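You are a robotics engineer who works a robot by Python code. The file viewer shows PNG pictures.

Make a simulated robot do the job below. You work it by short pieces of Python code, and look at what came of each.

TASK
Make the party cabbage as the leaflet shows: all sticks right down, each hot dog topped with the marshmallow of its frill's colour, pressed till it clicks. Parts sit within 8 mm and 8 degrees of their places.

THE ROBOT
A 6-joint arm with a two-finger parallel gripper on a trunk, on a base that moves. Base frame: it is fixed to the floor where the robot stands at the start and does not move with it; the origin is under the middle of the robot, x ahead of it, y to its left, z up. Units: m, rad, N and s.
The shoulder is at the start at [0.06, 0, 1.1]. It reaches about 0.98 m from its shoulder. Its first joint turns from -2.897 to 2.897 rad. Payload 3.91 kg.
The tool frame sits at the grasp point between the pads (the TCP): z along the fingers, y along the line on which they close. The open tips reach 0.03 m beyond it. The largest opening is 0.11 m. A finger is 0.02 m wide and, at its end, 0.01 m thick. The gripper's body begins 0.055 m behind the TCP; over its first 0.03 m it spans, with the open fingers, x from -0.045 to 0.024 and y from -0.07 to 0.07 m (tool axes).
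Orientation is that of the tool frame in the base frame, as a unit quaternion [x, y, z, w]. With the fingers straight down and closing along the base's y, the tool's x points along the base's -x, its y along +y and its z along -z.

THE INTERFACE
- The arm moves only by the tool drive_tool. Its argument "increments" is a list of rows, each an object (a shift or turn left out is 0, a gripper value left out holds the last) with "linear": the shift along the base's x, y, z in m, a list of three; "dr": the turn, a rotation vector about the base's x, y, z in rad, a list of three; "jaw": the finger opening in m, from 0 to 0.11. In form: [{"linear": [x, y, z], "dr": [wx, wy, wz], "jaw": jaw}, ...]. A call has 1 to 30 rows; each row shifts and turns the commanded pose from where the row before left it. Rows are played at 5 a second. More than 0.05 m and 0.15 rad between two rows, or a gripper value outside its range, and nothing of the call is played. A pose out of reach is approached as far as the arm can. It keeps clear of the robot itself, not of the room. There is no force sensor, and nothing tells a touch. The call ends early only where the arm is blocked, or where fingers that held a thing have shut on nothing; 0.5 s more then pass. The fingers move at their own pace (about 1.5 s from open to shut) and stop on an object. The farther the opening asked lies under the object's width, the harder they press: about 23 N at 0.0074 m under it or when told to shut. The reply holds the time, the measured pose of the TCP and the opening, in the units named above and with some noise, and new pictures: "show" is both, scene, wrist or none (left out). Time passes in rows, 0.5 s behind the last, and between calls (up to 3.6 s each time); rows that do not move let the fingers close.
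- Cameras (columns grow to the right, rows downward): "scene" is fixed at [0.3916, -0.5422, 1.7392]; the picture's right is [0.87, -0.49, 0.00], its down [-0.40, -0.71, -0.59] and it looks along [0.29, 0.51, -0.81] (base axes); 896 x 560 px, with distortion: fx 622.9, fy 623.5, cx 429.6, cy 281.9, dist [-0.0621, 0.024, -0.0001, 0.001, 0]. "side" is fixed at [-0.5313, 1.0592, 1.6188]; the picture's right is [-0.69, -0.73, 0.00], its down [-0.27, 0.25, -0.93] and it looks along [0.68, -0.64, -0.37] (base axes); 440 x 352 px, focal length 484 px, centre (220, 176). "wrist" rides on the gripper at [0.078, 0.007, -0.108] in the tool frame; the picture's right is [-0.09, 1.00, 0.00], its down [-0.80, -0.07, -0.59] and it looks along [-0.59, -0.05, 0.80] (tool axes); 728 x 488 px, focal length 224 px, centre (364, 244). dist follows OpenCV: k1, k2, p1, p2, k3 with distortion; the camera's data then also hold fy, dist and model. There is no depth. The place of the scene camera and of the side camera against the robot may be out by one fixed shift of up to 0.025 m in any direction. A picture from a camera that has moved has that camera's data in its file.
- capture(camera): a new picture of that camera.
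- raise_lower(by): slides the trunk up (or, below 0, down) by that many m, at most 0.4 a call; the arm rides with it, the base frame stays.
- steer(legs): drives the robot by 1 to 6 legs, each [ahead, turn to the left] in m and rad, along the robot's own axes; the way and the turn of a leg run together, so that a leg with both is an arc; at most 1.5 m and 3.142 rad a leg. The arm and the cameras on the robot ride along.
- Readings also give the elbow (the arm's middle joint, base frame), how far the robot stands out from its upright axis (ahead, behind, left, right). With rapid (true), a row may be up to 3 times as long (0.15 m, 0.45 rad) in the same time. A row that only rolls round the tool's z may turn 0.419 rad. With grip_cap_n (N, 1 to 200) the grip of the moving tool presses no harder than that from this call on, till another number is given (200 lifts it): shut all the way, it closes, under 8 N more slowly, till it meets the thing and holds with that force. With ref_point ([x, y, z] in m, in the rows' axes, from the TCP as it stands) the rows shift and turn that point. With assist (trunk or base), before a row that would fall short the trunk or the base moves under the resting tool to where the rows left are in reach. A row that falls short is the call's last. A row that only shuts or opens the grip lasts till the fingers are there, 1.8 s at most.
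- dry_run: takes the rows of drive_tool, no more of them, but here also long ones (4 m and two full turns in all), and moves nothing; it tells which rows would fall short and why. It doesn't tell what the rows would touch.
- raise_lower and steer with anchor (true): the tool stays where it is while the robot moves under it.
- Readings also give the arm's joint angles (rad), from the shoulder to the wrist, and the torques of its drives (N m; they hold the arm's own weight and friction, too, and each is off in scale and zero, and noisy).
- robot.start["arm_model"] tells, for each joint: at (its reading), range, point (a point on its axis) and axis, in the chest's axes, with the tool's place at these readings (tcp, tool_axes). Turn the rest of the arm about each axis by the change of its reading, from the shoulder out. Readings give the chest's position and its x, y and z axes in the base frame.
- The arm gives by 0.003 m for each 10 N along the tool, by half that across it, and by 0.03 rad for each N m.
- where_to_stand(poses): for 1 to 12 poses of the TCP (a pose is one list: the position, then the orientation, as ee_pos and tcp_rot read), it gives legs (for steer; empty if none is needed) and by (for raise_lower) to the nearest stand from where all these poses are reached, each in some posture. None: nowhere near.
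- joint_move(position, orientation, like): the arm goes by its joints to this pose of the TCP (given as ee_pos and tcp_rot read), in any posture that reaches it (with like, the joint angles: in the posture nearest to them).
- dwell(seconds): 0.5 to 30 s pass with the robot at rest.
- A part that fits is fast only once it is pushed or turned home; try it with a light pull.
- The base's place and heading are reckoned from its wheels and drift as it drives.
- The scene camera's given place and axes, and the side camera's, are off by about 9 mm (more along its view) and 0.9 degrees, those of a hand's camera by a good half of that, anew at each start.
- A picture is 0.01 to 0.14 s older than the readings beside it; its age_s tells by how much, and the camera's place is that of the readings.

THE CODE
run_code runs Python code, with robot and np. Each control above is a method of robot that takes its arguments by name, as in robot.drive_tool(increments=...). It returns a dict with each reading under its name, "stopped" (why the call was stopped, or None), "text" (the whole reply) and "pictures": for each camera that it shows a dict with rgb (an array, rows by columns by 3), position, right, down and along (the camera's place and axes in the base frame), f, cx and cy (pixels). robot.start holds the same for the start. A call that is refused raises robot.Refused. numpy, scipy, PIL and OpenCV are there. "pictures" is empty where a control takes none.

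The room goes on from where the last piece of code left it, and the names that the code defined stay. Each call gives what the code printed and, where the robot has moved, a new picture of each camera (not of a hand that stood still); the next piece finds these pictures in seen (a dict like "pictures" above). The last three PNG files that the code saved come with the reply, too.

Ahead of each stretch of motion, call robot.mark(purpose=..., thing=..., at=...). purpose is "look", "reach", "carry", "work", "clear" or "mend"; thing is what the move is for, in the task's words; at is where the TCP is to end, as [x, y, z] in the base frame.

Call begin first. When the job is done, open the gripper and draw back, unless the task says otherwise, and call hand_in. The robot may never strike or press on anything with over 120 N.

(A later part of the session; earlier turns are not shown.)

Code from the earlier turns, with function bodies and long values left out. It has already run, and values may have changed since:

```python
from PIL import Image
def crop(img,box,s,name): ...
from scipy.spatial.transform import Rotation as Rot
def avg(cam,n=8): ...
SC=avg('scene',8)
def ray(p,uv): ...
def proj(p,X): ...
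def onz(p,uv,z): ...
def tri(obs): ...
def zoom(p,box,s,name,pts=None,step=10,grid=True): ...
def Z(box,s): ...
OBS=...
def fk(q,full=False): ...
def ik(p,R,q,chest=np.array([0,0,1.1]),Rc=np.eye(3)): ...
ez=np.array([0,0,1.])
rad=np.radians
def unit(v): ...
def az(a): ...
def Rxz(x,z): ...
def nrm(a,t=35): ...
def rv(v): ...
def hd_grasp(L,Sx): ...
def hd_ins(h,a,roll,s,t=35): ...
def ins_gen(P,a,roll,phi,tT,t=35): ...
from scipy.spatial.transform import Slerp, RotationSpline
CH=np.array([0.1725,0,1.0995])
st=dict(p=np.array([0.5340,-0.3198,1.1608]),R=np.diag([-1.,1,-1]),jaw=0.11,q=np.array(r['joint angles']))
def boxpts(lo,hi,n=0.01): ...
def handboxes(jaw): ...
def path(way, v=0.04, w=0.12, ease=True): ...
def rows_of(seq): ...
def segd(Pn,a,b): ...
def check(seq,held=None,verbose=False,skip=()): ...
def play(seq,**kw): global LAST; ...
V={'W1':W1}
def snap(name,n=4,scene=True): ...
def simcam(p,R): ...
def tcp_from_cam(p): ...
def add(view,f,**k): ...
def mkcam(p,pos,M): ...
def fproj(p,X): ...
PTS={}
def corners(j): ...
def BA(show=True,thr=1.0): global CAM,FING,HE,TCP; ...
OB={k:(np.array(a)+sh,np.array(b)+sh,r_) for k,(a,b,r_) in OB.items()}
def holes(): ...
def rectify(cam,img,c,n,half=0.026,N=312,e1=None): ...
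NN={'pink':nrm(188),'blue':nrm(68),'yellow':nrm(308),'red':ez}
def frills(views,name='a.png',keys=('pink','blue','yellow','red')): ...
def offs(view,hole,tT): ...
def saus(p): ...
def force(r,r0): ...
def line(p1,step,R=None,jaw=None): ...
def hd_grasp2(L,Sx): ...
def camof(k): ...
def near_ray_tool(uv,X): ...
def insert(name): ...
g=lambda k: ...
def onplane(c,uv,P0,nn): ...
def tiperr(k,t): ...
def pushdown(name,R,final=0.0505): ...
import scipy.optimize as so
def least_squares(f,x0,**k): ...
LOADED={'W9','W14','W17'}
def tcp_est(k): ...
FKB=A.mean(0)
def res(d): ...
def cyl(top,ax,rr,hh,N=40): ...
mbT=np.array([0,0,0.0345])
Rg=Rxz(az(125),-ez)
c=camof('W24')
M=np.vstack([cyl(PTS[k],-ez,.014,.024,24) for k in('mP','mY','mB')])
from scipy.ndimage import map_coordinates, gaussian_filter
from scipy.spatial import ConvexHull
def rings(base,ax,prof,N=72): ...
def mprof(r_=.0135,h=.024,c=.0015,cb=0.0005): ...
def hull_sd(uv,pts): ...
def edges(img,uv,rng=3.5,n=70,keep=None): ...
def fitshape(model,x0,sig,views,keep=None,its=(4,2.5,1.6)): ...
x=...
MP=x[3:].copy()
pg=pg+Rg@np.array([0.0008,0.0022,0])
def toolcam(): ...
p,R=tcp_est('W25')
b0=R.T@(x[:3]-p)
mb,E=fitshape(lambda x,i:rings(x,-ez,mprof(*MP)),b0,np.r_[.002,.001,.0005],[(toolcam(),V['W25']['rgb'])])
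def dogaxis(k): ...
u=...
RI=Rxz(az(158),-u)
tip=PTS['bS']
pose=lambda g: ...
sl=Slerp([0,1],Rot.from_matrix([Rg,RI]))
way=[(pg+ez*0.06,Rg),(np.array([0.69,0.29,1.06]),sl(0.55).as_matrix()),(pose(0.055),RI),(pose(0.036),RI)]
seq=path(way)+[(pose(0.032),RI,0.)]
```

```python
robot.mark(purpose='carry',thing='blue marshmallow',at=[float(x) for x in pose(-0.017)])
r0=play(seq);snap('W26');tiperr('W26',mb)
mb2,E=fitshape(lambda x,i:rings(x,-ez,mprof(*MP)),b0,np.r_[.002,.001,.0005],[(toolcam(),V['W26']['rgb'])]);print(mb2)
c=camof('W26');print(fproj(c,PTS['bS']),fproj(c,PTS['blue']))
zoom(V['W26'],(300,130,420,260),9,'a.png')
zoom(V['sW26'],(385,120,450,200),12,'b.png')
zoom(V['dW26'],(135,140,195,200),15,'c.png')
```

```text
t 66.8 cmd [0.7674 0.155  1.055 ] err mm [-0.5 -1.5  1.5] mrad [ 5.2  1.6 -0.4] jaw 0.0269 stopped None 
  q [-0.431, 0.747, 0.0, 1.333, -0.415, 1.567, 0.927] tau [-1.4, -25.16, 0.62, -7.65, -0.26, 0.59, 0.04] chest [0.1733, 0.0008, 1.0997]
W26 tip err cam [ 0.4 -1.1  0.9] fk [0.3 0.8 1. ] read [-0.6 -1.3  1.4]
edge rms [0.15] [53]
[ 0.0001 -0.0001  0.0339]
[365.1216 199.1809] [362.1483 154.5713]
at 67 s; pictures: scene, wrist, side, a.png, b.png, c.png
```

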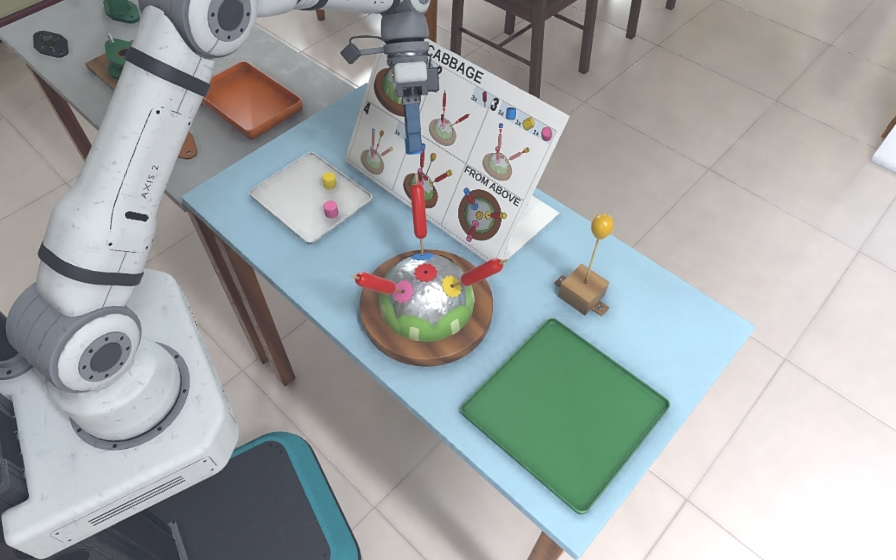

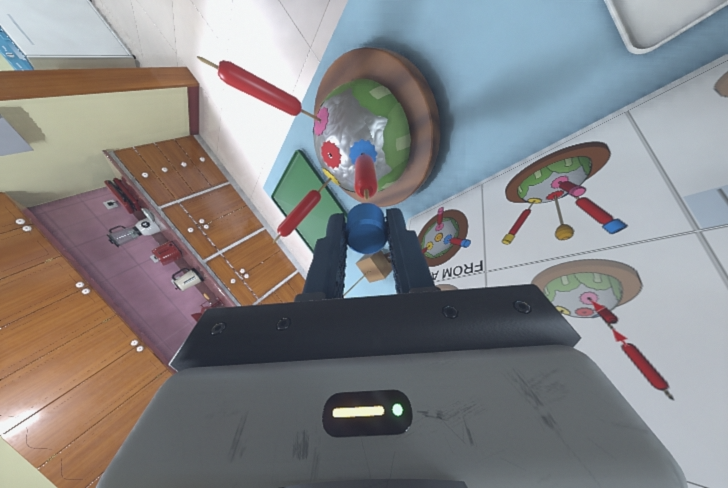

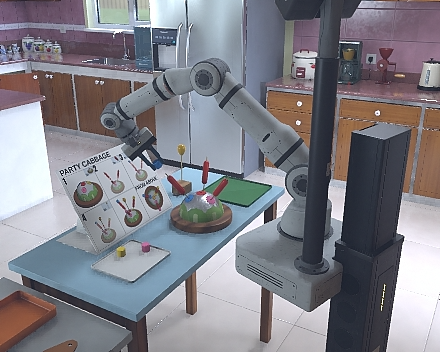

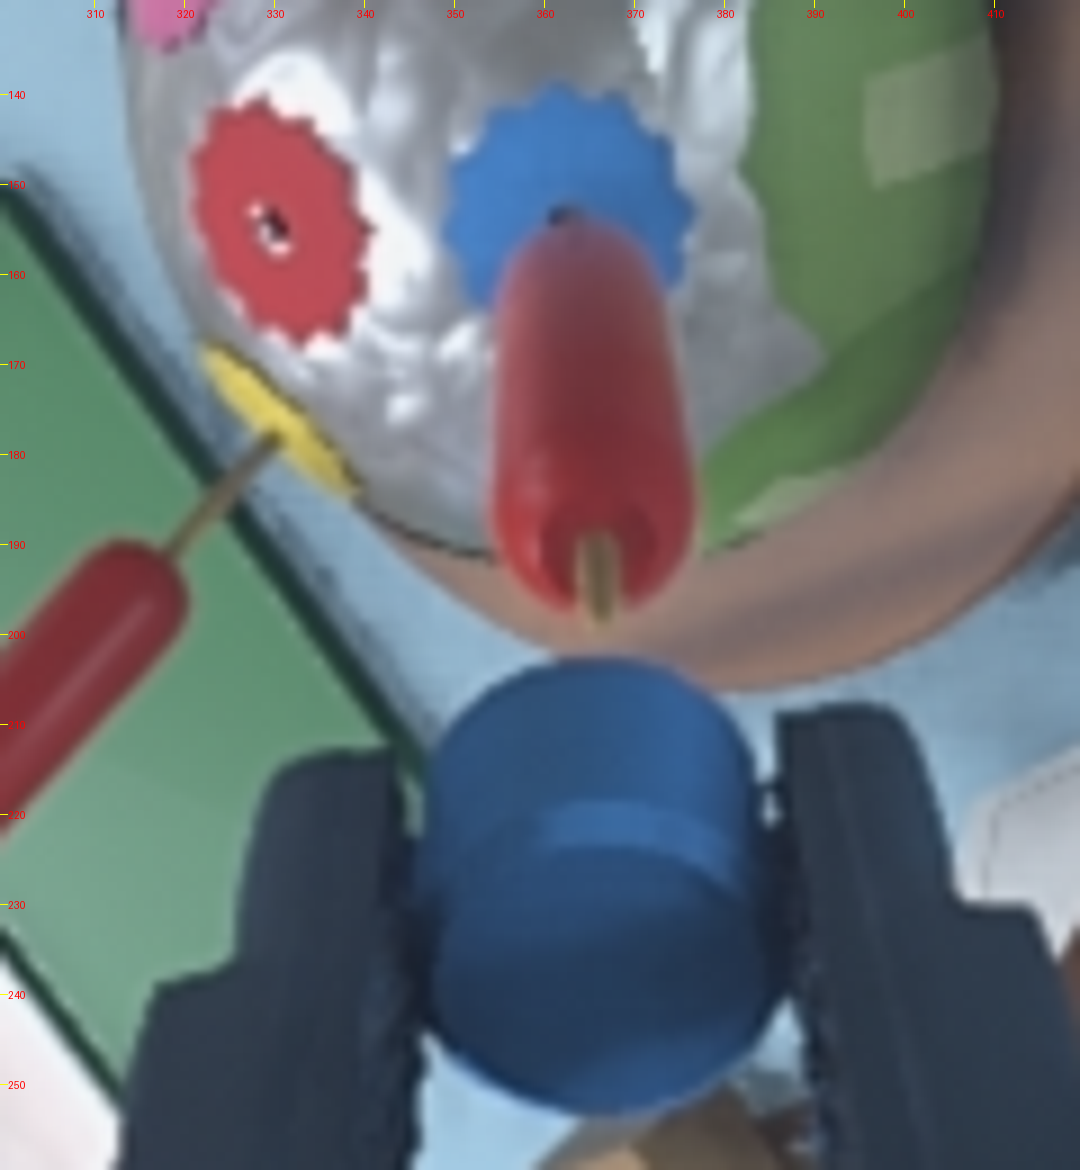

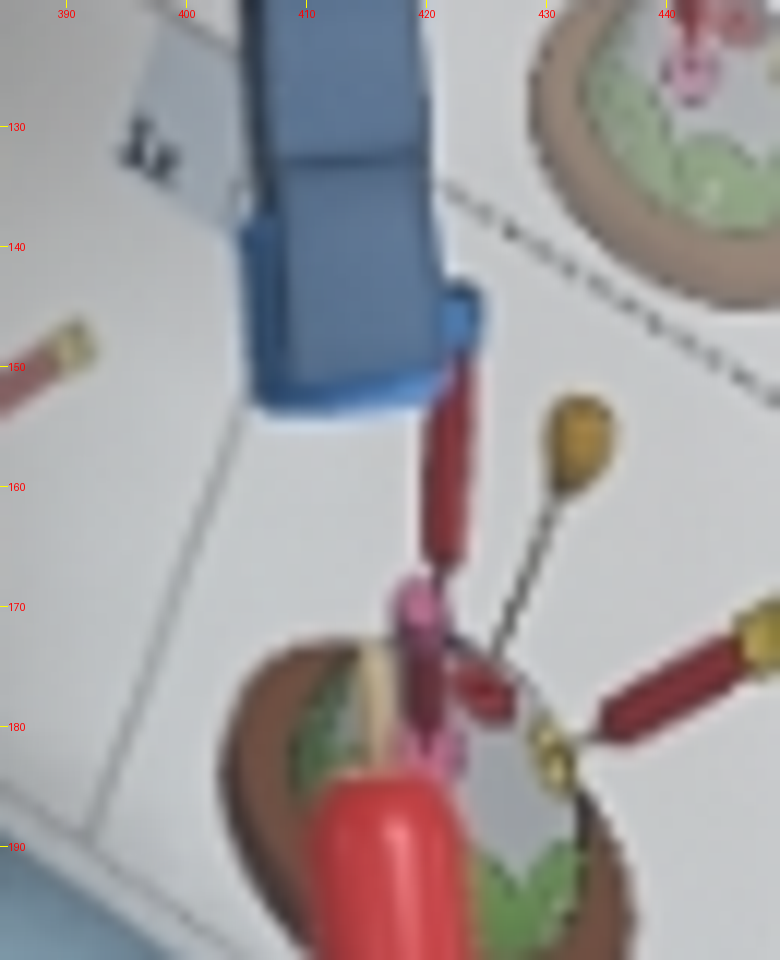

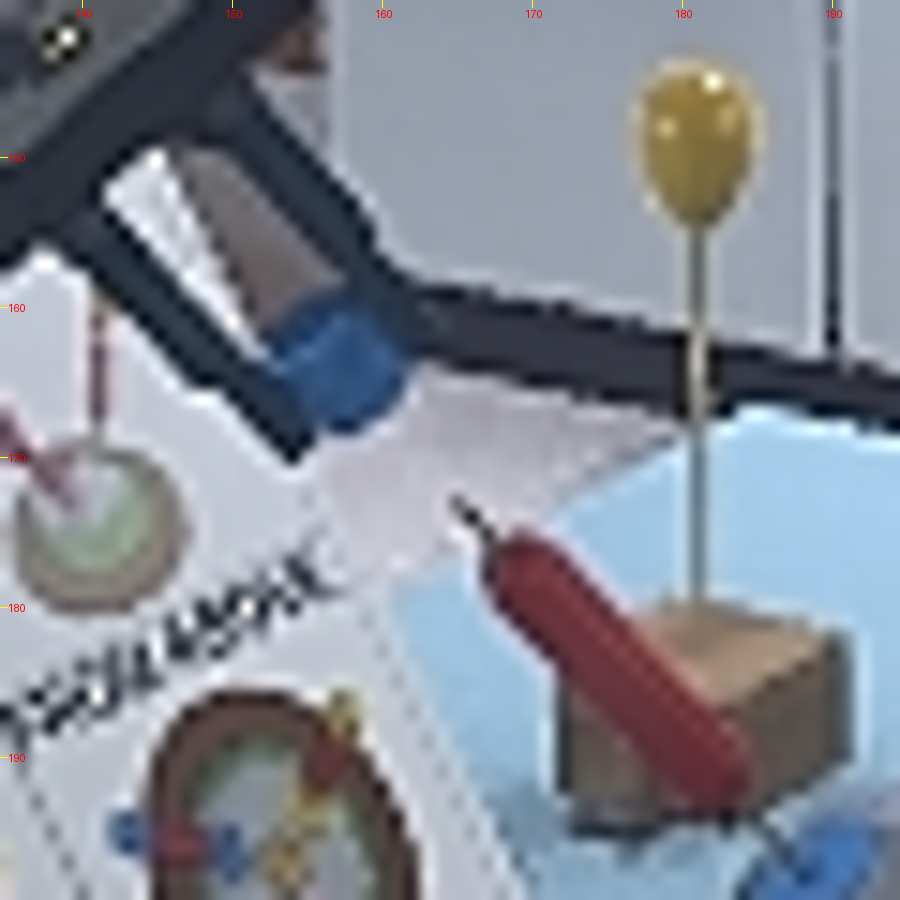

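```python
add('W26',Z((300,130),9),bS=(602,620),red=(271,227),yellow=(276,437))
BA(['bS'],thr=1.5)
mb,E=fitshape(lambda x,i:rings(x,-ez,mprof(*MP)),b0,np.r_[.002,.001,.0005],[(toolcam(),V['W26']['rgb'])]);print(mb)
p,R=TCP['W26'];d=R.T@(PTS['bS']-p)-mb;print('tip - bottom centre, tool mm',d*1e3,'by ray',(near_ray_tool(OBS['bS']['W26'],R.T@(PTS['bS']-p))-mb)*1e3,'by cmd',(st['R'].T@(PTS['bS']-st['p'])-mb)*1e3)
zoom(V['sW26'],(385,120,450,200),12,'b.png',pts=np.vstack([fproj(CAM['SC'],p+rings(mb,-ez,mprof(*MP)[1:3],16)@R.T),fproj(CAM['SC'],PTS['bS'])]))
zoom(V['W26'],(185,40,345,260),5,'a.png')
zoom(V['W26'],(490,130,690,410),4,'c.png')
```

```text
nfev 9 cost 67.1
rms 0.37 he [  2.7  -2.4   2.1 -13.4   3.5   9.4] +- [0.3 0.3 0.4 1.3 1.6 1.2] 
sc [ 24.7   7.4 -31.1   7.7   5.6  -2.6] sd [  7.9  -5.3 -14.    0.5  -2.8   0.5] fing [ 0.0002 -0.0019 -0.4304 -0.43  ]
[('fing0', 'W2', [1.0, 1.7]), ('fing0', 'W2', [-0.5, 2.9]), ('fing0', 'W3', [1.7, -2.1])]
bS [0.7514 0.1196 1.0027] [0.3 0.6 0.5]
{'W21': [-0.6, 0.6, -0.2, 0.3, 0.4, 0.0], 'W22': [0.4, -0.8, 0.0, -0.2, -0.1, 0.2], 'W23': [-0.4, 0.3, 0.4, 0.2, 0.1, 0.5], 'W26': [-0.1, -0.2, 0.2, -0.0, 0.5, -0.8]}
edge rms [0.15] [53]
[ 0.0001 -0.0001  0.0339]
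tip - bottom centre, tool mm [ 0.9706  1.5261 31.6028] by ray [ 1.2798  1.6028 31.7246] by cmd [ 0.9627  0.6932 31.2105]
at 67 s; pictures: b.png, a.png, c.png
```

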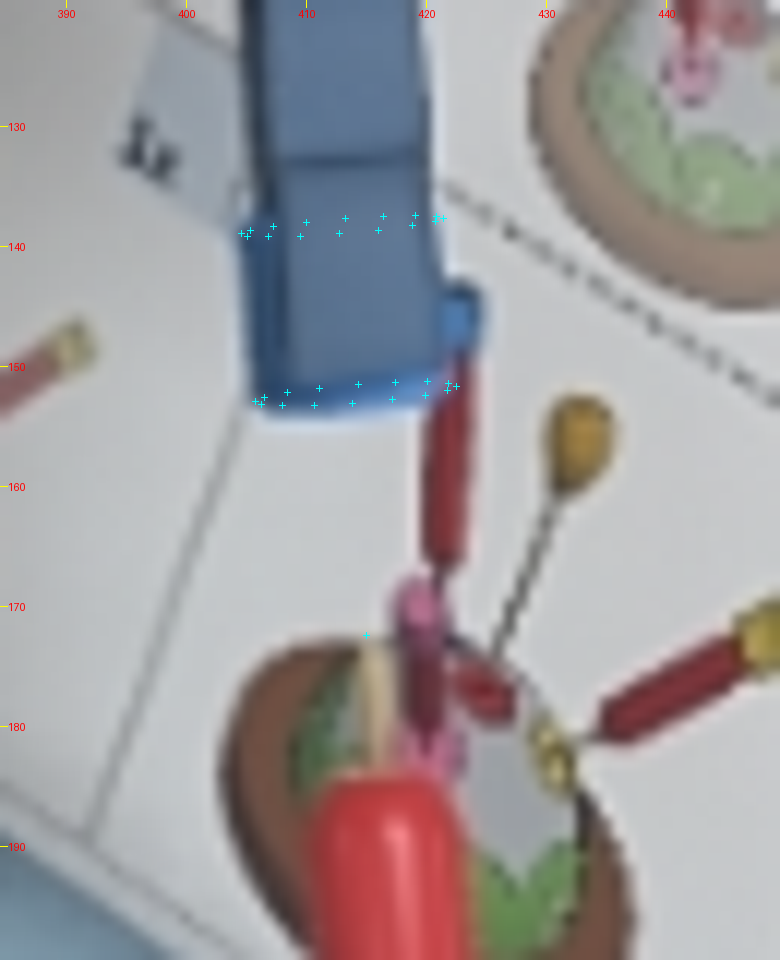

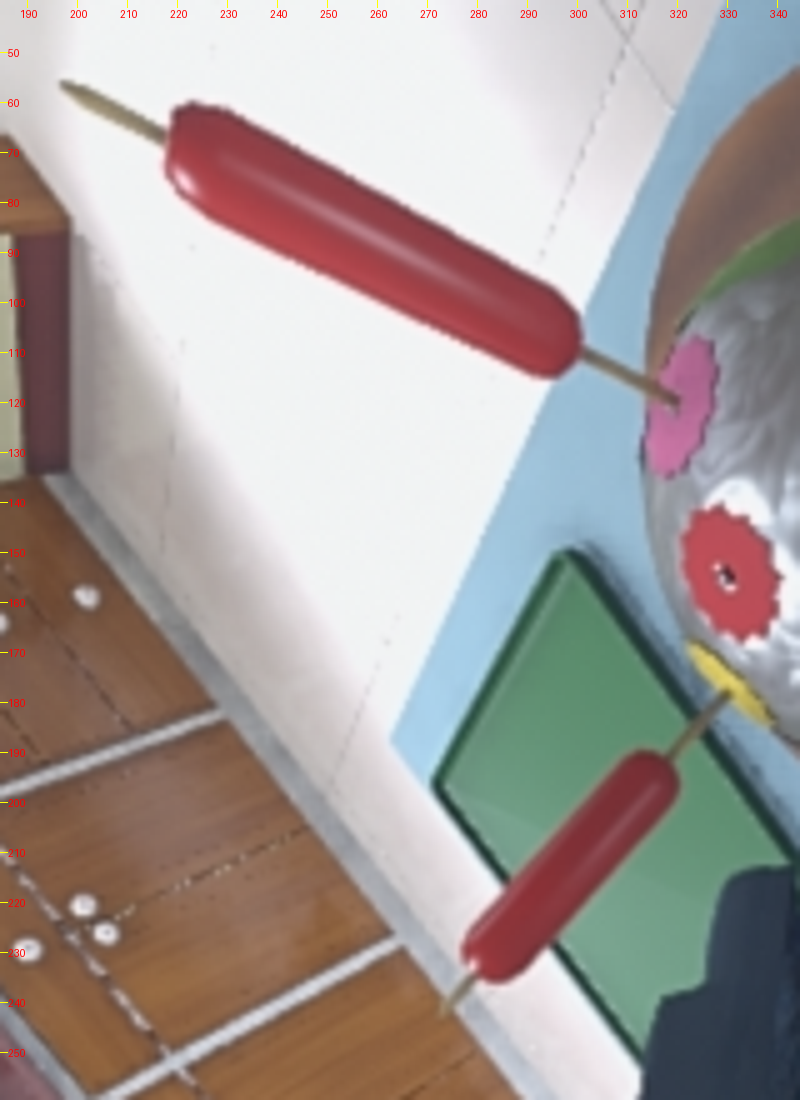

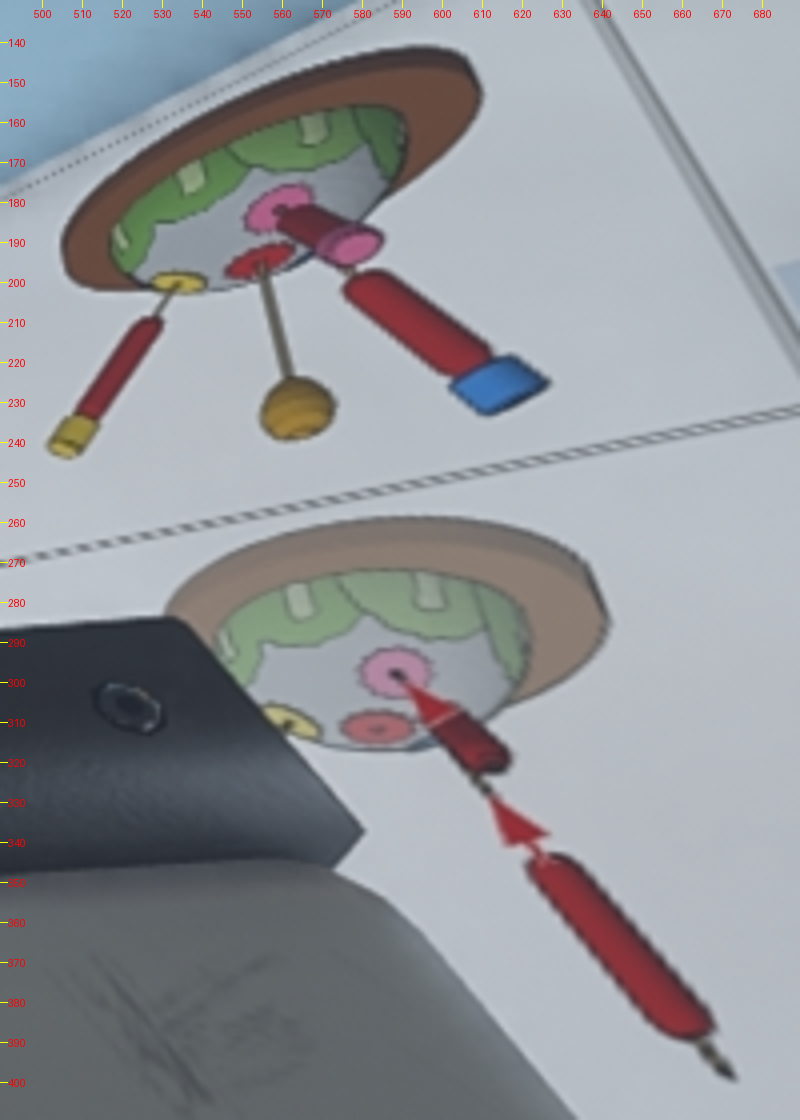

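```python
add('W26',Z((185,40),5),pS=(59,82),pink=(676,402),yS=(441,1018))
# sausage profile, measured from the tip of the short stick
def sprof(a,L,r_,c=0.007,re=0.0055):
    t=np.linspace(0,np.pi/2,5);end=[(c*(1-np.cos(x))*1.0,re+(r_-re)*np.sin(x)) for x in t]
    return [(a+h,q) for h,q in end]+[(a+L-h,q) for h,q in end]
ax2=unit(PTS['h2L']-PTS['h2S']);print(np.linalg.norm(PTS['h2L']-PTS['h2S']))
xs,E=fitshape(lambda x,i:rings(PTS['h2S'],ax2,sprof(*x)),np.array([.0175,.092,.011,.007,.005]),np.array([.002,.002,.001,.002,.002]),[(CAM[k],V[k]['rgb']) for k in('W3','W4','W5','W2')]);print(xs);SP=xs
def dog_in_tool(k,tip0,ax0,mbk,axm=-ez,sig=(.003,.003,.0006)):
    tc=toolcam();um=fproj(tc,rings(mbk,axm,mprof(*MP)));B=np.column_stack([np.cross([0,1,0],-axm),[0,1,0],-axm])
    keep=lambda q,nn:hull_sd(um,q[None])[0]>4
    x,E=fitshape(lambda x,i:rings(tip0+B@x[:3],unit(ax0+B@np.r_[x[3:],0]),sprof(*SP)),np.zeros(5),np.r_[sig,.004,.004],[(tc,V[k]['rgb'])],[keep],its=(3,2,1.5))
    d=B.T@(tip0+B@x[:3]-mbk);print(k,'tip - bottom centre (outline) mm',(d*1e3).round(2),'prior',(B.T@(tip0-mbk)*1e3).round(2));return d,E[0]
p,R=TCP['W26'];dog_in_tool('W26',R.T@(PTS['bS']-p),R.T@-u,mb)
n=u;p0=st['p']+RI@np.array([0.0007,0.0011,0.0314])
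r0=play([(p0+n*g,RI,0.) for g in(0.026,0.017,0.009,0.005,0.003)]);snap('W27')
p,R=tcp_est('W27');d,E=dog_in_tool('W27',R.T@(PTS['bS']-p),R.T@-u,mb)
zoom(V['W27'],(320,140,410,260),9,'a.png',pts=E)
zoom(V['sW27'],(390,140,445,200),16,'b.png',pts=np.vstack([fproj(CAM['SC'],p+rings(mb,-ez,mprof(*MP)[1:3],8)@R.T),fproj(CAM['SC'],PTS['bS'])]))
```

```text
0.18326642863812892
edge rms [0.15, 0.35, 0.29, 0.16] [70, 68, 69, 70]
[0.0185 0.0902 0.0108 0.0116 0.0032]
edge rms [0.19] [66]
W26 tip - bottom centre (outline) mm [-0.04  1.53 33.12] prior [ 0.97  1.53 31.6 ]
t 68.1 cmd [0.7605 0.1403 1.0317] err mm [-1.  -0.2  0.9] mrad [ 4.9 -0.3  0.3] jaw 0.0269 stopped None 
  q [-0.414, 0.742, 0.0, 1.414, -0.424, 1.494, 0.946] tau [-1.07, -25.63, 0.69, -7.57, -0.37, 0.58, 0.02] chest [0.1731, 0.0009, 1.0997]
edge rms [0.18] [44]
W27 tip - bottom centre (outline) mm [-1.61  0.32  2.97] prior [-0.43  0.25  2.75]
at 68 s; pictures: scene, wrist, side, a.png, b.png
```

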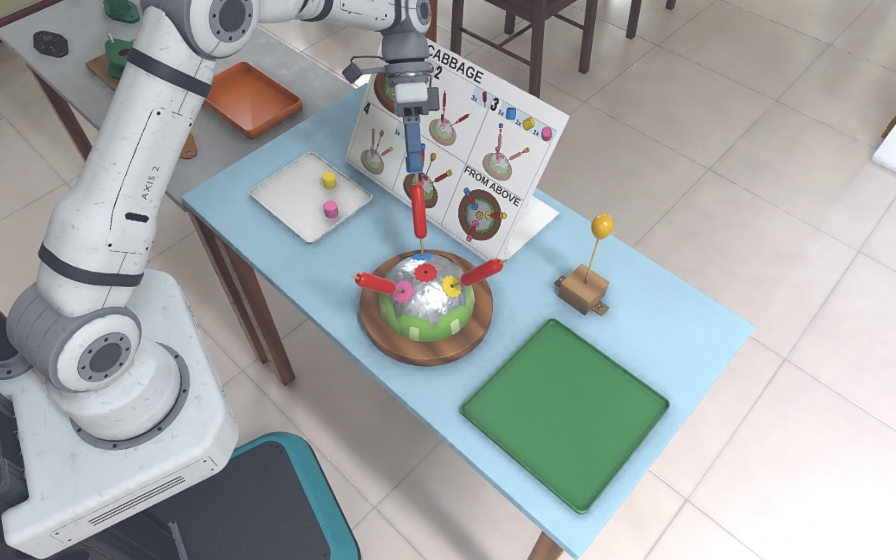

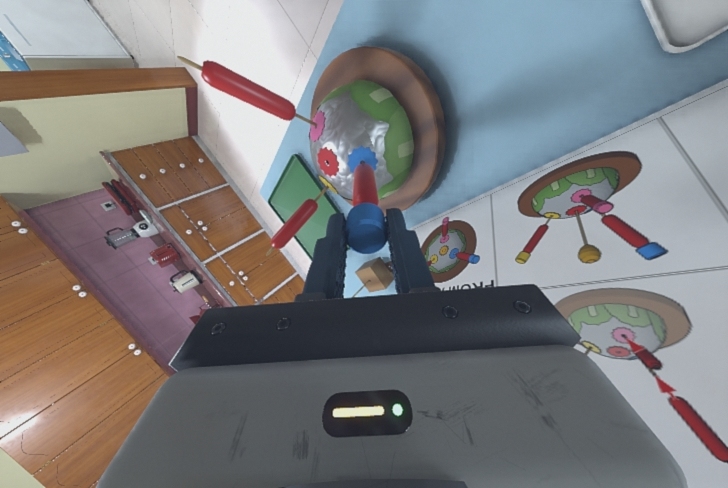

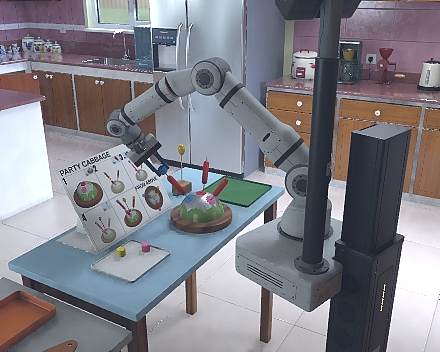

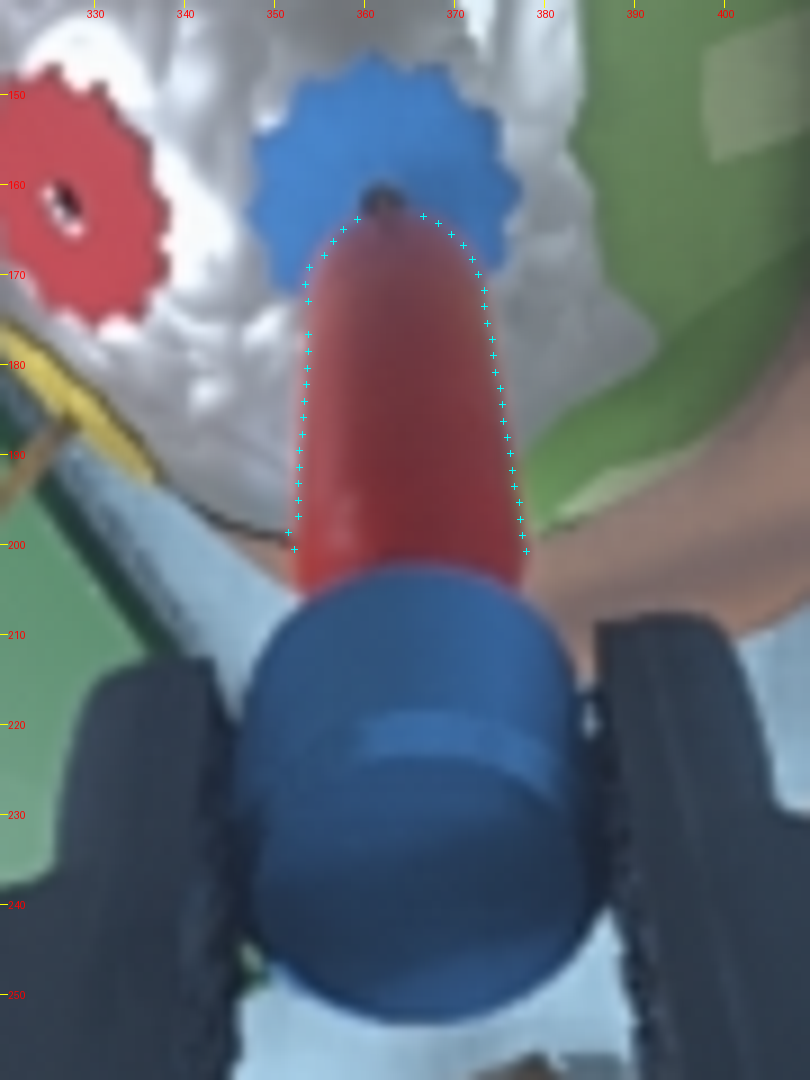

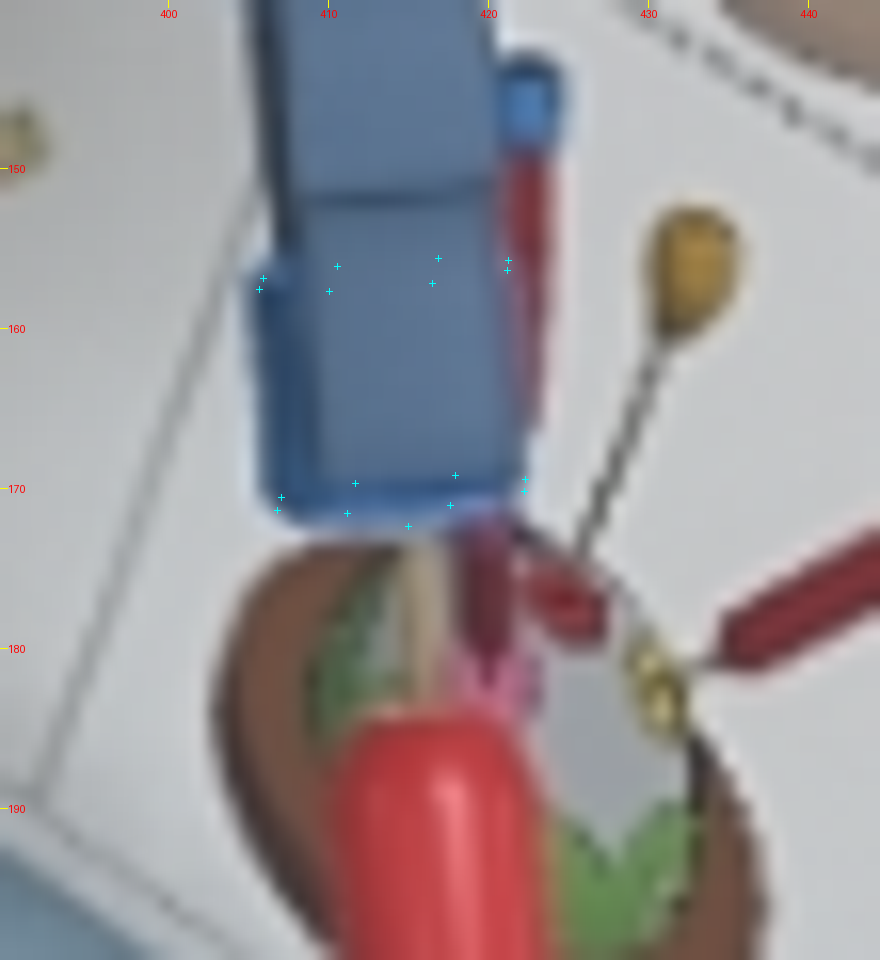

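```python
p0=p0+RI@np.array([-0.0018,0.0001,0])
robot.mark(purpose='work',thing='blue marshmallow',at=[float(x) for x in p0-n*0.018])
r=play([(p0+n*g,RI,0.) for g in(0.0022,0.0012,0.0,-0.002,-0.004)]);F=force(r,r0);print(F.round(1),F@-n);snap('W28',3)
p,R=tcp_est('W28');d,E=dog_in_tool('W28',R.T@(PTS['bS']-p),R.T@-u,mb)
zoom(V['sW28'],(390,140,445,200),16,'b.png')
```

```text
t 69.6 cmd [0.7605 0.1358 1.026 ] err mm [-0.9 -0.8  1. ] mrad [ 4.9 -0.3  0.3] jaw 0.0269 stopped None 
  q [-0.408, 0.744, 0.0, 1.426, -0.428, 1.478, 0.946] tau [-1.33, -25.13, 0.7, -7.72, -0.31, 0.67, -0.04] chest [0.1731, 0.0009, 1.0997]
[-0.3  0.2 -0.1] 0.005660167216271216
edge rms [0.22] [46]
W28 tip - bottom centre (outline) mm [ 0.23  0.37 -4.  ] prior [ 1.2   0.19 -4.33]
at 70 s; pictures: scene, wrist, side, b.png
```

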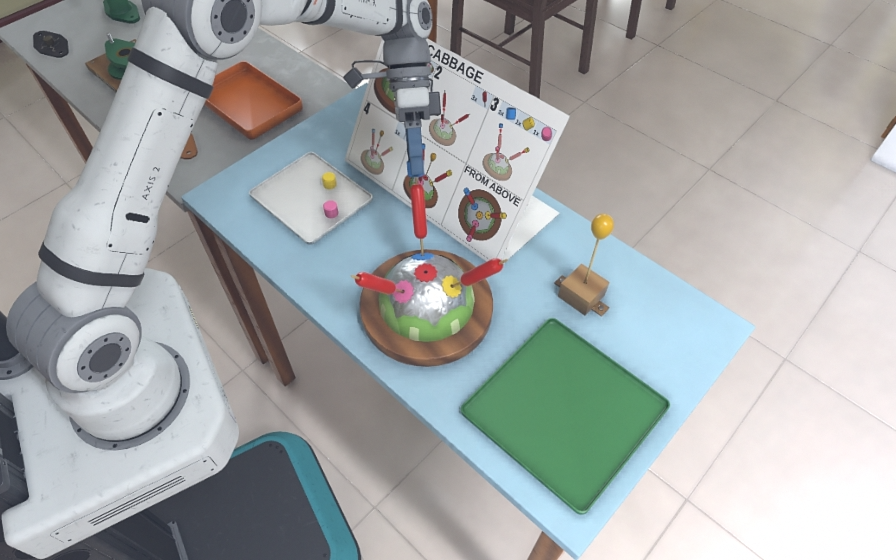

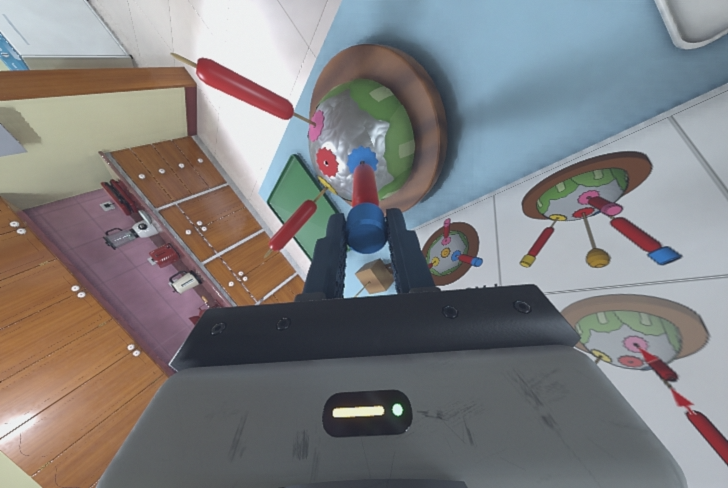

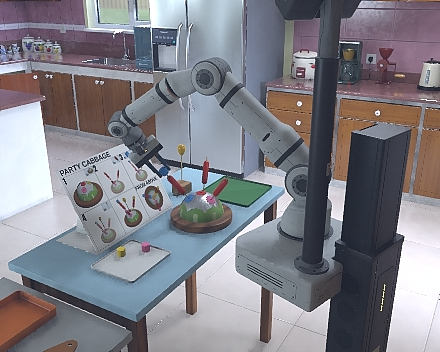

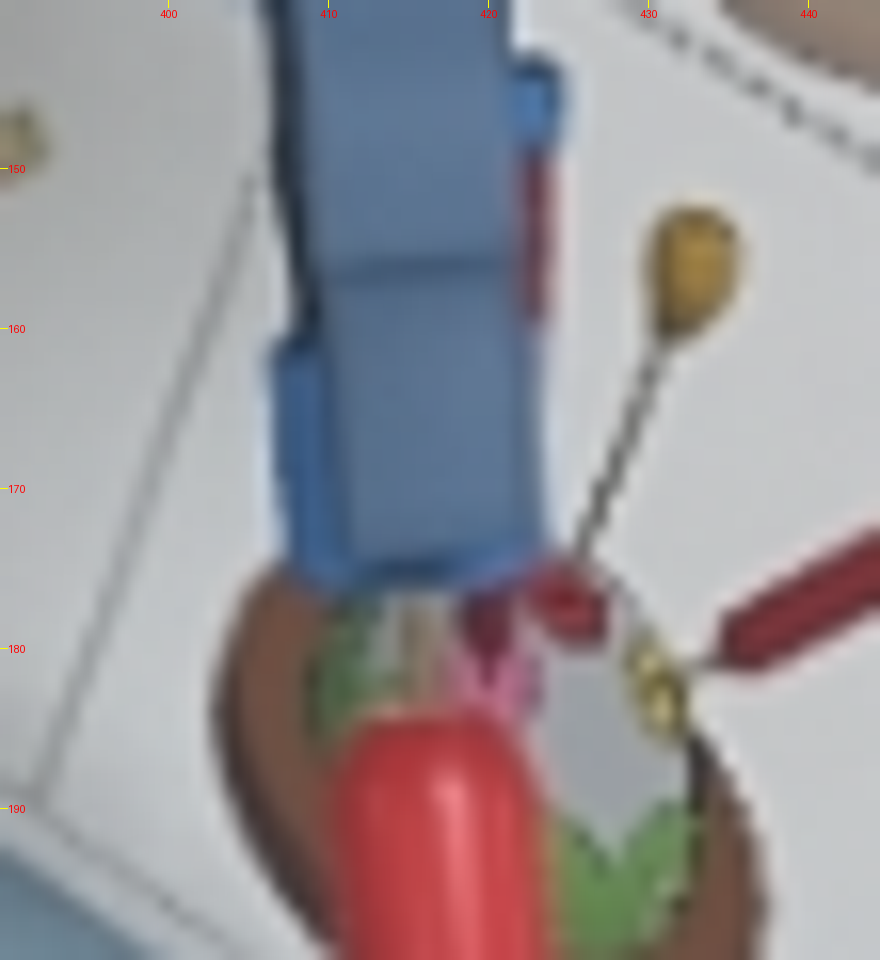

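```python
ims=[]
def axial(r):
    pf,_=fk(np.array(r['joint angles']));Rc=Rot.from_matrix(np.array(r['chest axes']).T).as_matrix();pf=Rc@pf+np.array(r['chest position'])-FKB
    return round(float((p0-(pf+np.array(r['ee_pos']))/2)@n),4)
for d in (0.012,0.016,0.020,0.023):
    r=play(line(p0-n*d,0.002),show='both');F=force(r,r0)
    print('cmd depth',d,'F',F.round(1),'axial',(F@-n).round(1),'depth',axial(r));ims.append(r['pictures']['scene']['rgb'][150:200,400:432])
    if F@-n>14: break
snap('W29',4);LOADED.add('W29')
Image.fromarray(np.hstack(ims)).resize((32*len(ims)*11,550),Image.BICUBIC).save('a.png')
print(fitshape(lambda x,i:rings(x,-ez,mprof(*MP)),mb,np.r_[.0003,.001,.003],[(toolcam(),V['W29']['rgb'])])[0])
```

```text
t 70.9 cmd [0.7587 0.1313 1.0196] err mm [-1.9 -0.9  0.6] mrad [ 5.2  1.6 -0.4] jaw 0.0269 stopped None 
  q [-0.403, 0.744, 0.0, 1.447, -0.431, 1.457, 0.951] tau [-1.01, -25.14, 0.6, -7.2, -0.43, 0.54, 0.0] chest [0.1732, 0.0009, 1.0997]
cmd depth 0.012 F [-0.  -0.6 -0.9] axial 1.0 depth 0.0123
t 71.6 cmd [0.7577 0.1291 1.0164] err mm [-2.3 -0.6  0.2] mrad [ 4.9 -0.3  0.3] jaw 0.0269 stopped None 
  q [-0.401, 0.744, 0.0, 1.457, -0.433, 1.449, 0.955] tau [-0.56, -24.2, 0.89, -7.5, -0.35, 0.72, 0.01] chest [0.1732, 0.0009, 1.0997]
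cmd depth 0.016 F [-0.5 -0.9 -1.1] axial 1.5 depth 0.0164
t 72.2 cmd [0.7568 0.1269 1.0133] err mm [-1.   1.1  2. ] mrad [3.  0.1 0.4] jaw 0.0269 stopped None 
  q [-0.401, 0.744, 0.0, 1.459, -0.436, 1.445, 0.955] tau [1.03, -19.81, 0.71, -4.76, -0.26, 0.46, -0.03] chest [0.1729, 0.0013, 1.0998]
cmd depth 0.02 F [-1.8 -4.7 -8.8] axial 10.1 depth 0.0172
t 72.7 cmd [0.7561 0.1252 1.0109] err mm [-0.7  3.3  4.2] mrad [-2.1 -2.8  1.5] jaw 0.0269 stopped None 
  q [-0.403, 0.745, 0.0, 1.459, -0.438, 1.445, 0.958] tau [1.8, -17.64, 0.58, -3.31, -0.15, 0.3, 0.02] chest [0.1726, 0.0014, 1.0998]
cmd depth 0.023 F [ -2.5  -6.4 -12.8] axial 14.4 depth 0.0171
edge rms [0.16] [54]
[0.0001 0.     0.034 ]
at 73 s; pictures: scene, wrist, side, a.png
```

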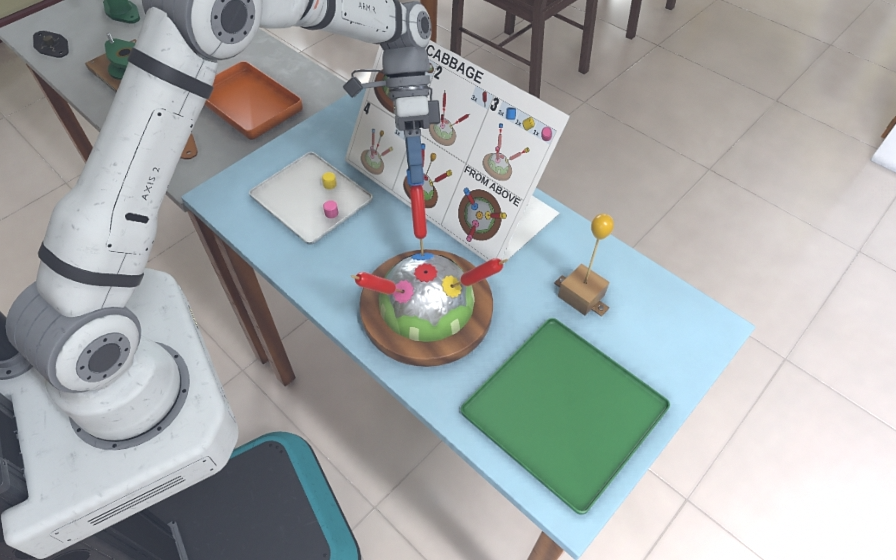

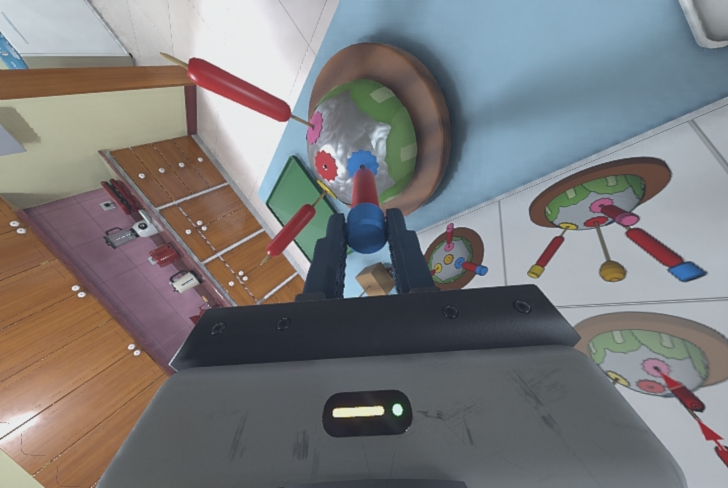

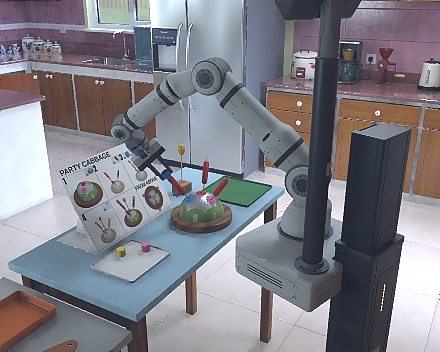

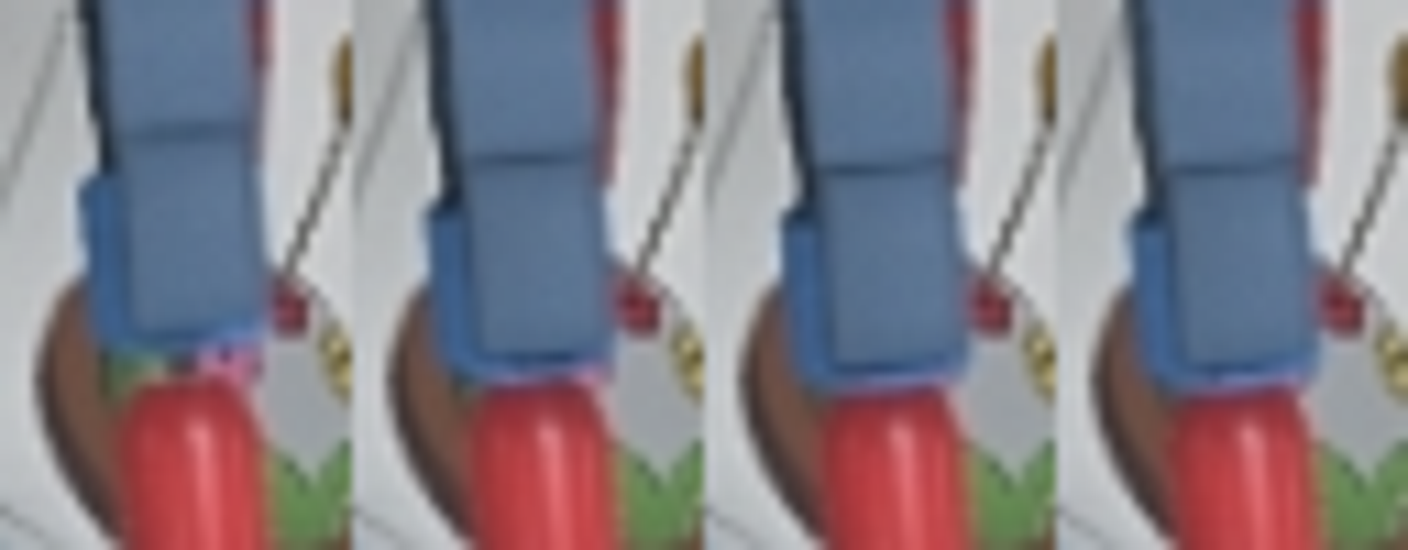

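```python
r=play(line(p0-n*0.013,0.0035));F=force(r,r0);print('F',F.round(1),'axial',(F@-n).round(1),'depth',axial(r));snap('W30',4)
im=np.hstack([V[k]['rgb'][155:265,400:440] for k in('sW26','sW29','sW30')]);Image.fromarray(im).resize((120*9,110*9),Image.BICUBIC).save('a.png')
```

```text
t 73.8 cmd [0.7584 0.1308 1.0188] err mm [-2.4  1.3  0.6] mrad [-1.3  0.9  0.3] jaw 0.0269 stopped None 
  q [-0.405, 0.745, 0.0, 1.449, -0.435, 1.459, 0.955] tau [-1.4, -24.81, 0.51, -7.85, -0.18, 0.55, -0.06] chest [0.1731, 0.0008, 1.0996]
F [-0.1  0.8 -0.6] axial 0.1 depth 0.0126
at 74 s; pictures: scene, wrist, side, a.png
```

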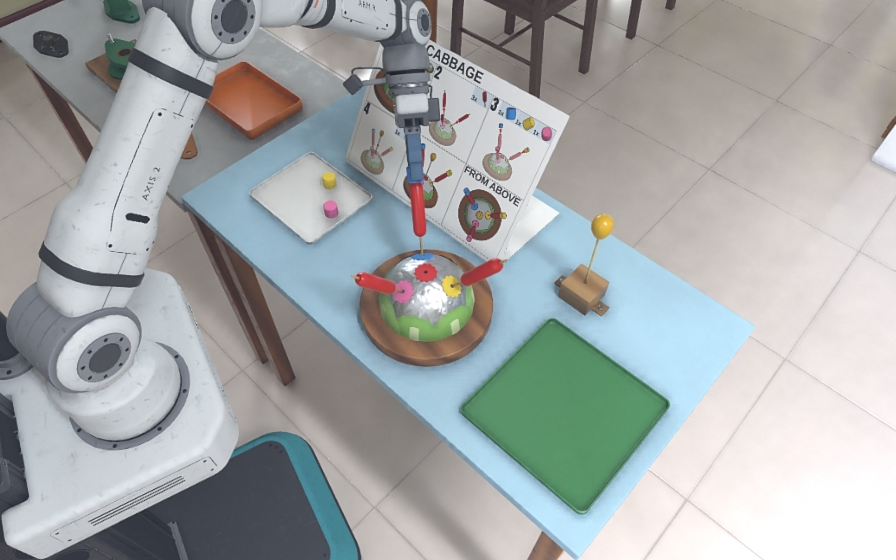

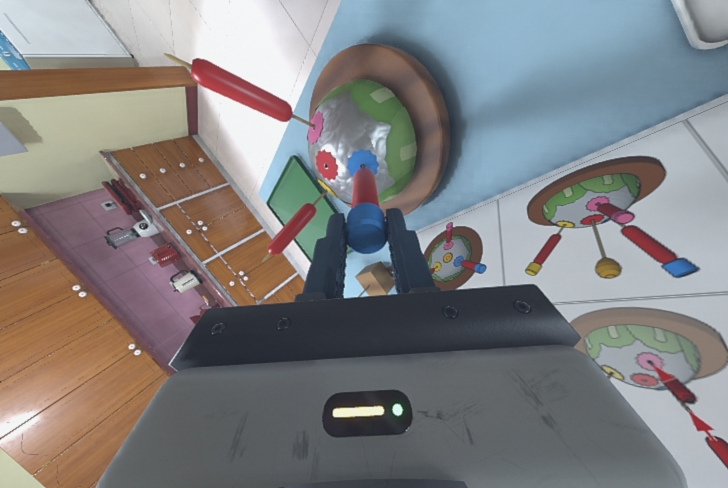

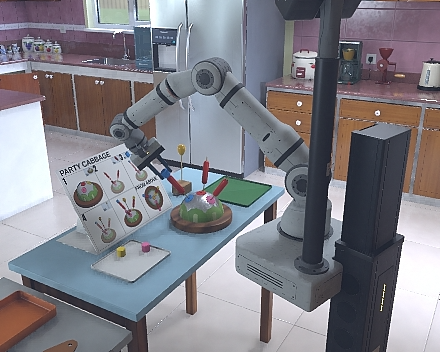

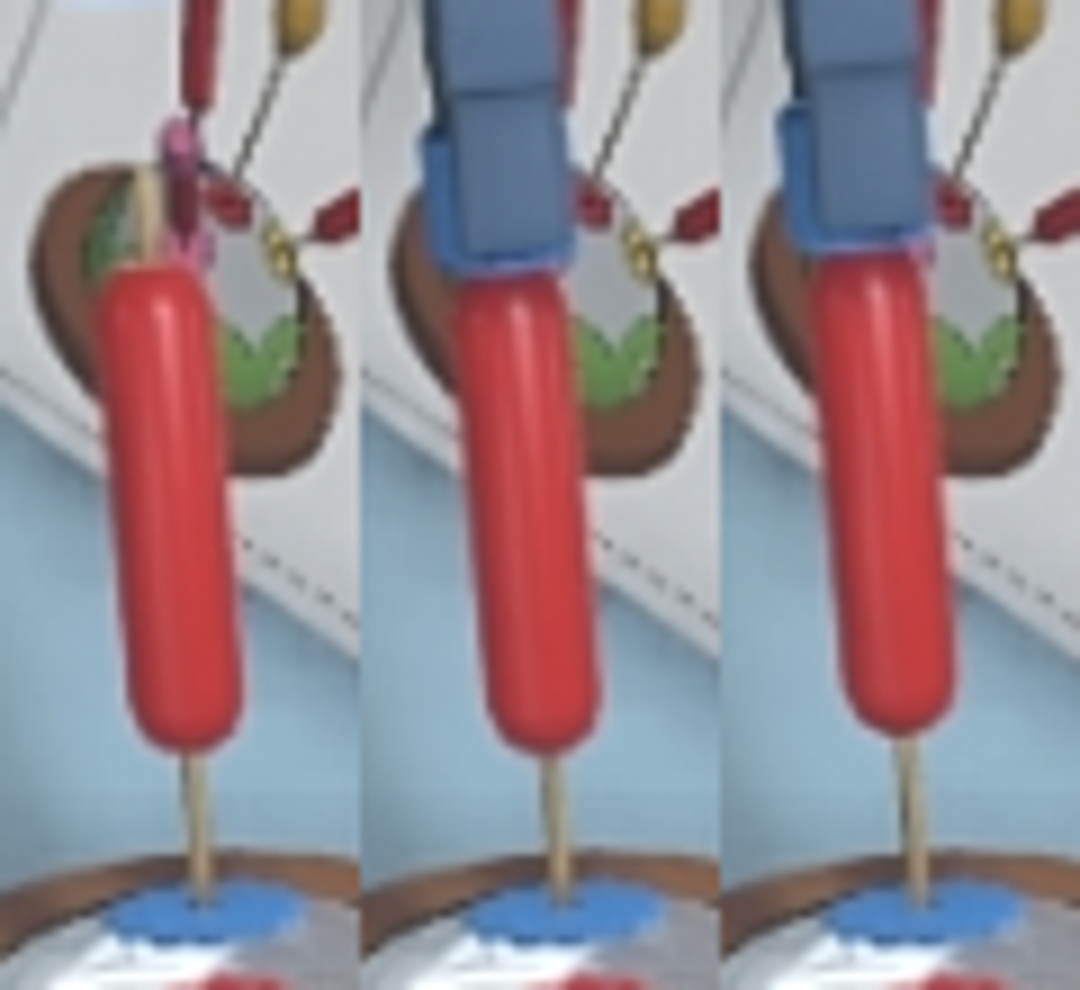

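```python
r=play(line(p0-n*0.0187,0.003));F=force(r,r0);print('axial',(F@-n).round(1),'depth',axial(r))
pe=st['p'].copy();pr=pe+n*0.045
robot.mark(purpose='clear',thing='blue marshmallow',at=[float(x) for x in pr])
play([(pe,RI,0.048)]+[(pe+(pr-pe)*f,RI,0.048) for f in(0.25,0.65,1)]);snap('W31',3)
OB['mblue']=(PTS['bS']-u*.008,PTS['bS']-u*.002,.018)
dM=np.array([.5,0,np.sqrt(.75)]);mbT=np.array([0.0082,0,0.0348])
def Rtilt(d,side):
    side=unit(side-(side@d)*d);return Rxz(d*dM[0]+side*dM[2],d*dM[2]-side*dM[0])
xP,E=fitshape(lambda x,i:rings(x,ez,mprof(*MP)),np.r_[PTS['mP'][:2],0.8045],np.r_[.003,.003,.0005],[(CAM['SC'],SC['rgb'])]+[(CAM[k],V[k]['rgb']) for k in('W7','W10','W18','W16')]);print(xP)
Rg=Rtilt(-ez,az(120));pg=xP-Rg@mbT
sl=Slerp([0,1],Rot.from_matrix([st['R'],Rg]))
seq=path([(np.array([0.70,0.235,1.02]),sl(0.45).as_matrix()),(pg+ez*0.04,Rg)],v=0.035);check(seq);print(robot.dry_run(increments=rows_of(seq))['text'])
up=dogaxis('pink')
for roll in (0,-10):
  RP=rv(up*rad(roll))@Rtilt(-up,ez)
  for g in (0.04,0.01,-0.02): print(roll,g,ik(PTS['pS']+up*g-RP@mbT,RP,[0,0,0,2.4,0,.7,2.9],chest=CH)[0])
```

```text
t 74.4 cmd [0.7571 0.1276 1.0143] err mm [-1.2  0.2  1.9] mrad [-1.3  0.9  0.3] jaw 0.0269 stopped None 
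  q [-0.401, 0.747, 0.0, 1.456, -0.438, 1.449, 0.956] tau [0.32, -23.3, 0.68, -6.1, -0.32, 0.37, -0.02] chest [0.173, 0.0011, 1.0997]
axial 4.9 depth 0.0171
t 76.0 cmd [0.7676 0.1526 1.0502] err mm [-2.6  2.7  1.2] mrad [1.2 0.4 0.5] jaw 0.0478 stopped None 
  q [-0.433, 0.749, 0.0, 1.344, -0.419, 1.559, 0.934] tau [-1.13, -24.89, 0.93, -7.43, -0.35, 0.62, 0.03] chest [0.1732, 0.001, 1.0996]
edge rms [0.18, 0.13, 0.24, 0.22, 0.19] [70, 69, 69, 70, 70]
[0.6483 0.287  0.8047]
n 10 qend [-0.82  0.78  0.    1.84 -0.71  0.83  2.43] max dq [0.05 0.05 0.   0.08 0.08 0.1  0.21]
{'hdblue': (0.032, 'fR', 0), 'mblue': (0.021, 'fR', 0), 'table': (0.051, 'fR', 9)}
every row is in reach
pink tilt 37.1 az -172.8 len 0.1375
0 0.04 [ 0.088  -0.1262  0.      2.462   0.0411  0.6858  2.8978]
0 0.01 [ 0.0752 -0.0326  0.      2.451   0.0431  0.603   2.9069]
0 -0.02 [0.0638 0.0613 0.     2.4324 0.0459 0.5274 2.9141]
-10 0.04 [ 0.1566 -0.1153  0.      2.455   0.184   0.7098  2.8712]
-10 0.01 [ 0.1399 -0.0229  0.      2.444   0.2016  0.6276  2.8642]
-10 -0.02 [0.125  0.07   0.     2.4256 0.2228 0.5529 2.8526]
at 76 s; pictures: scene, wrist, side
```

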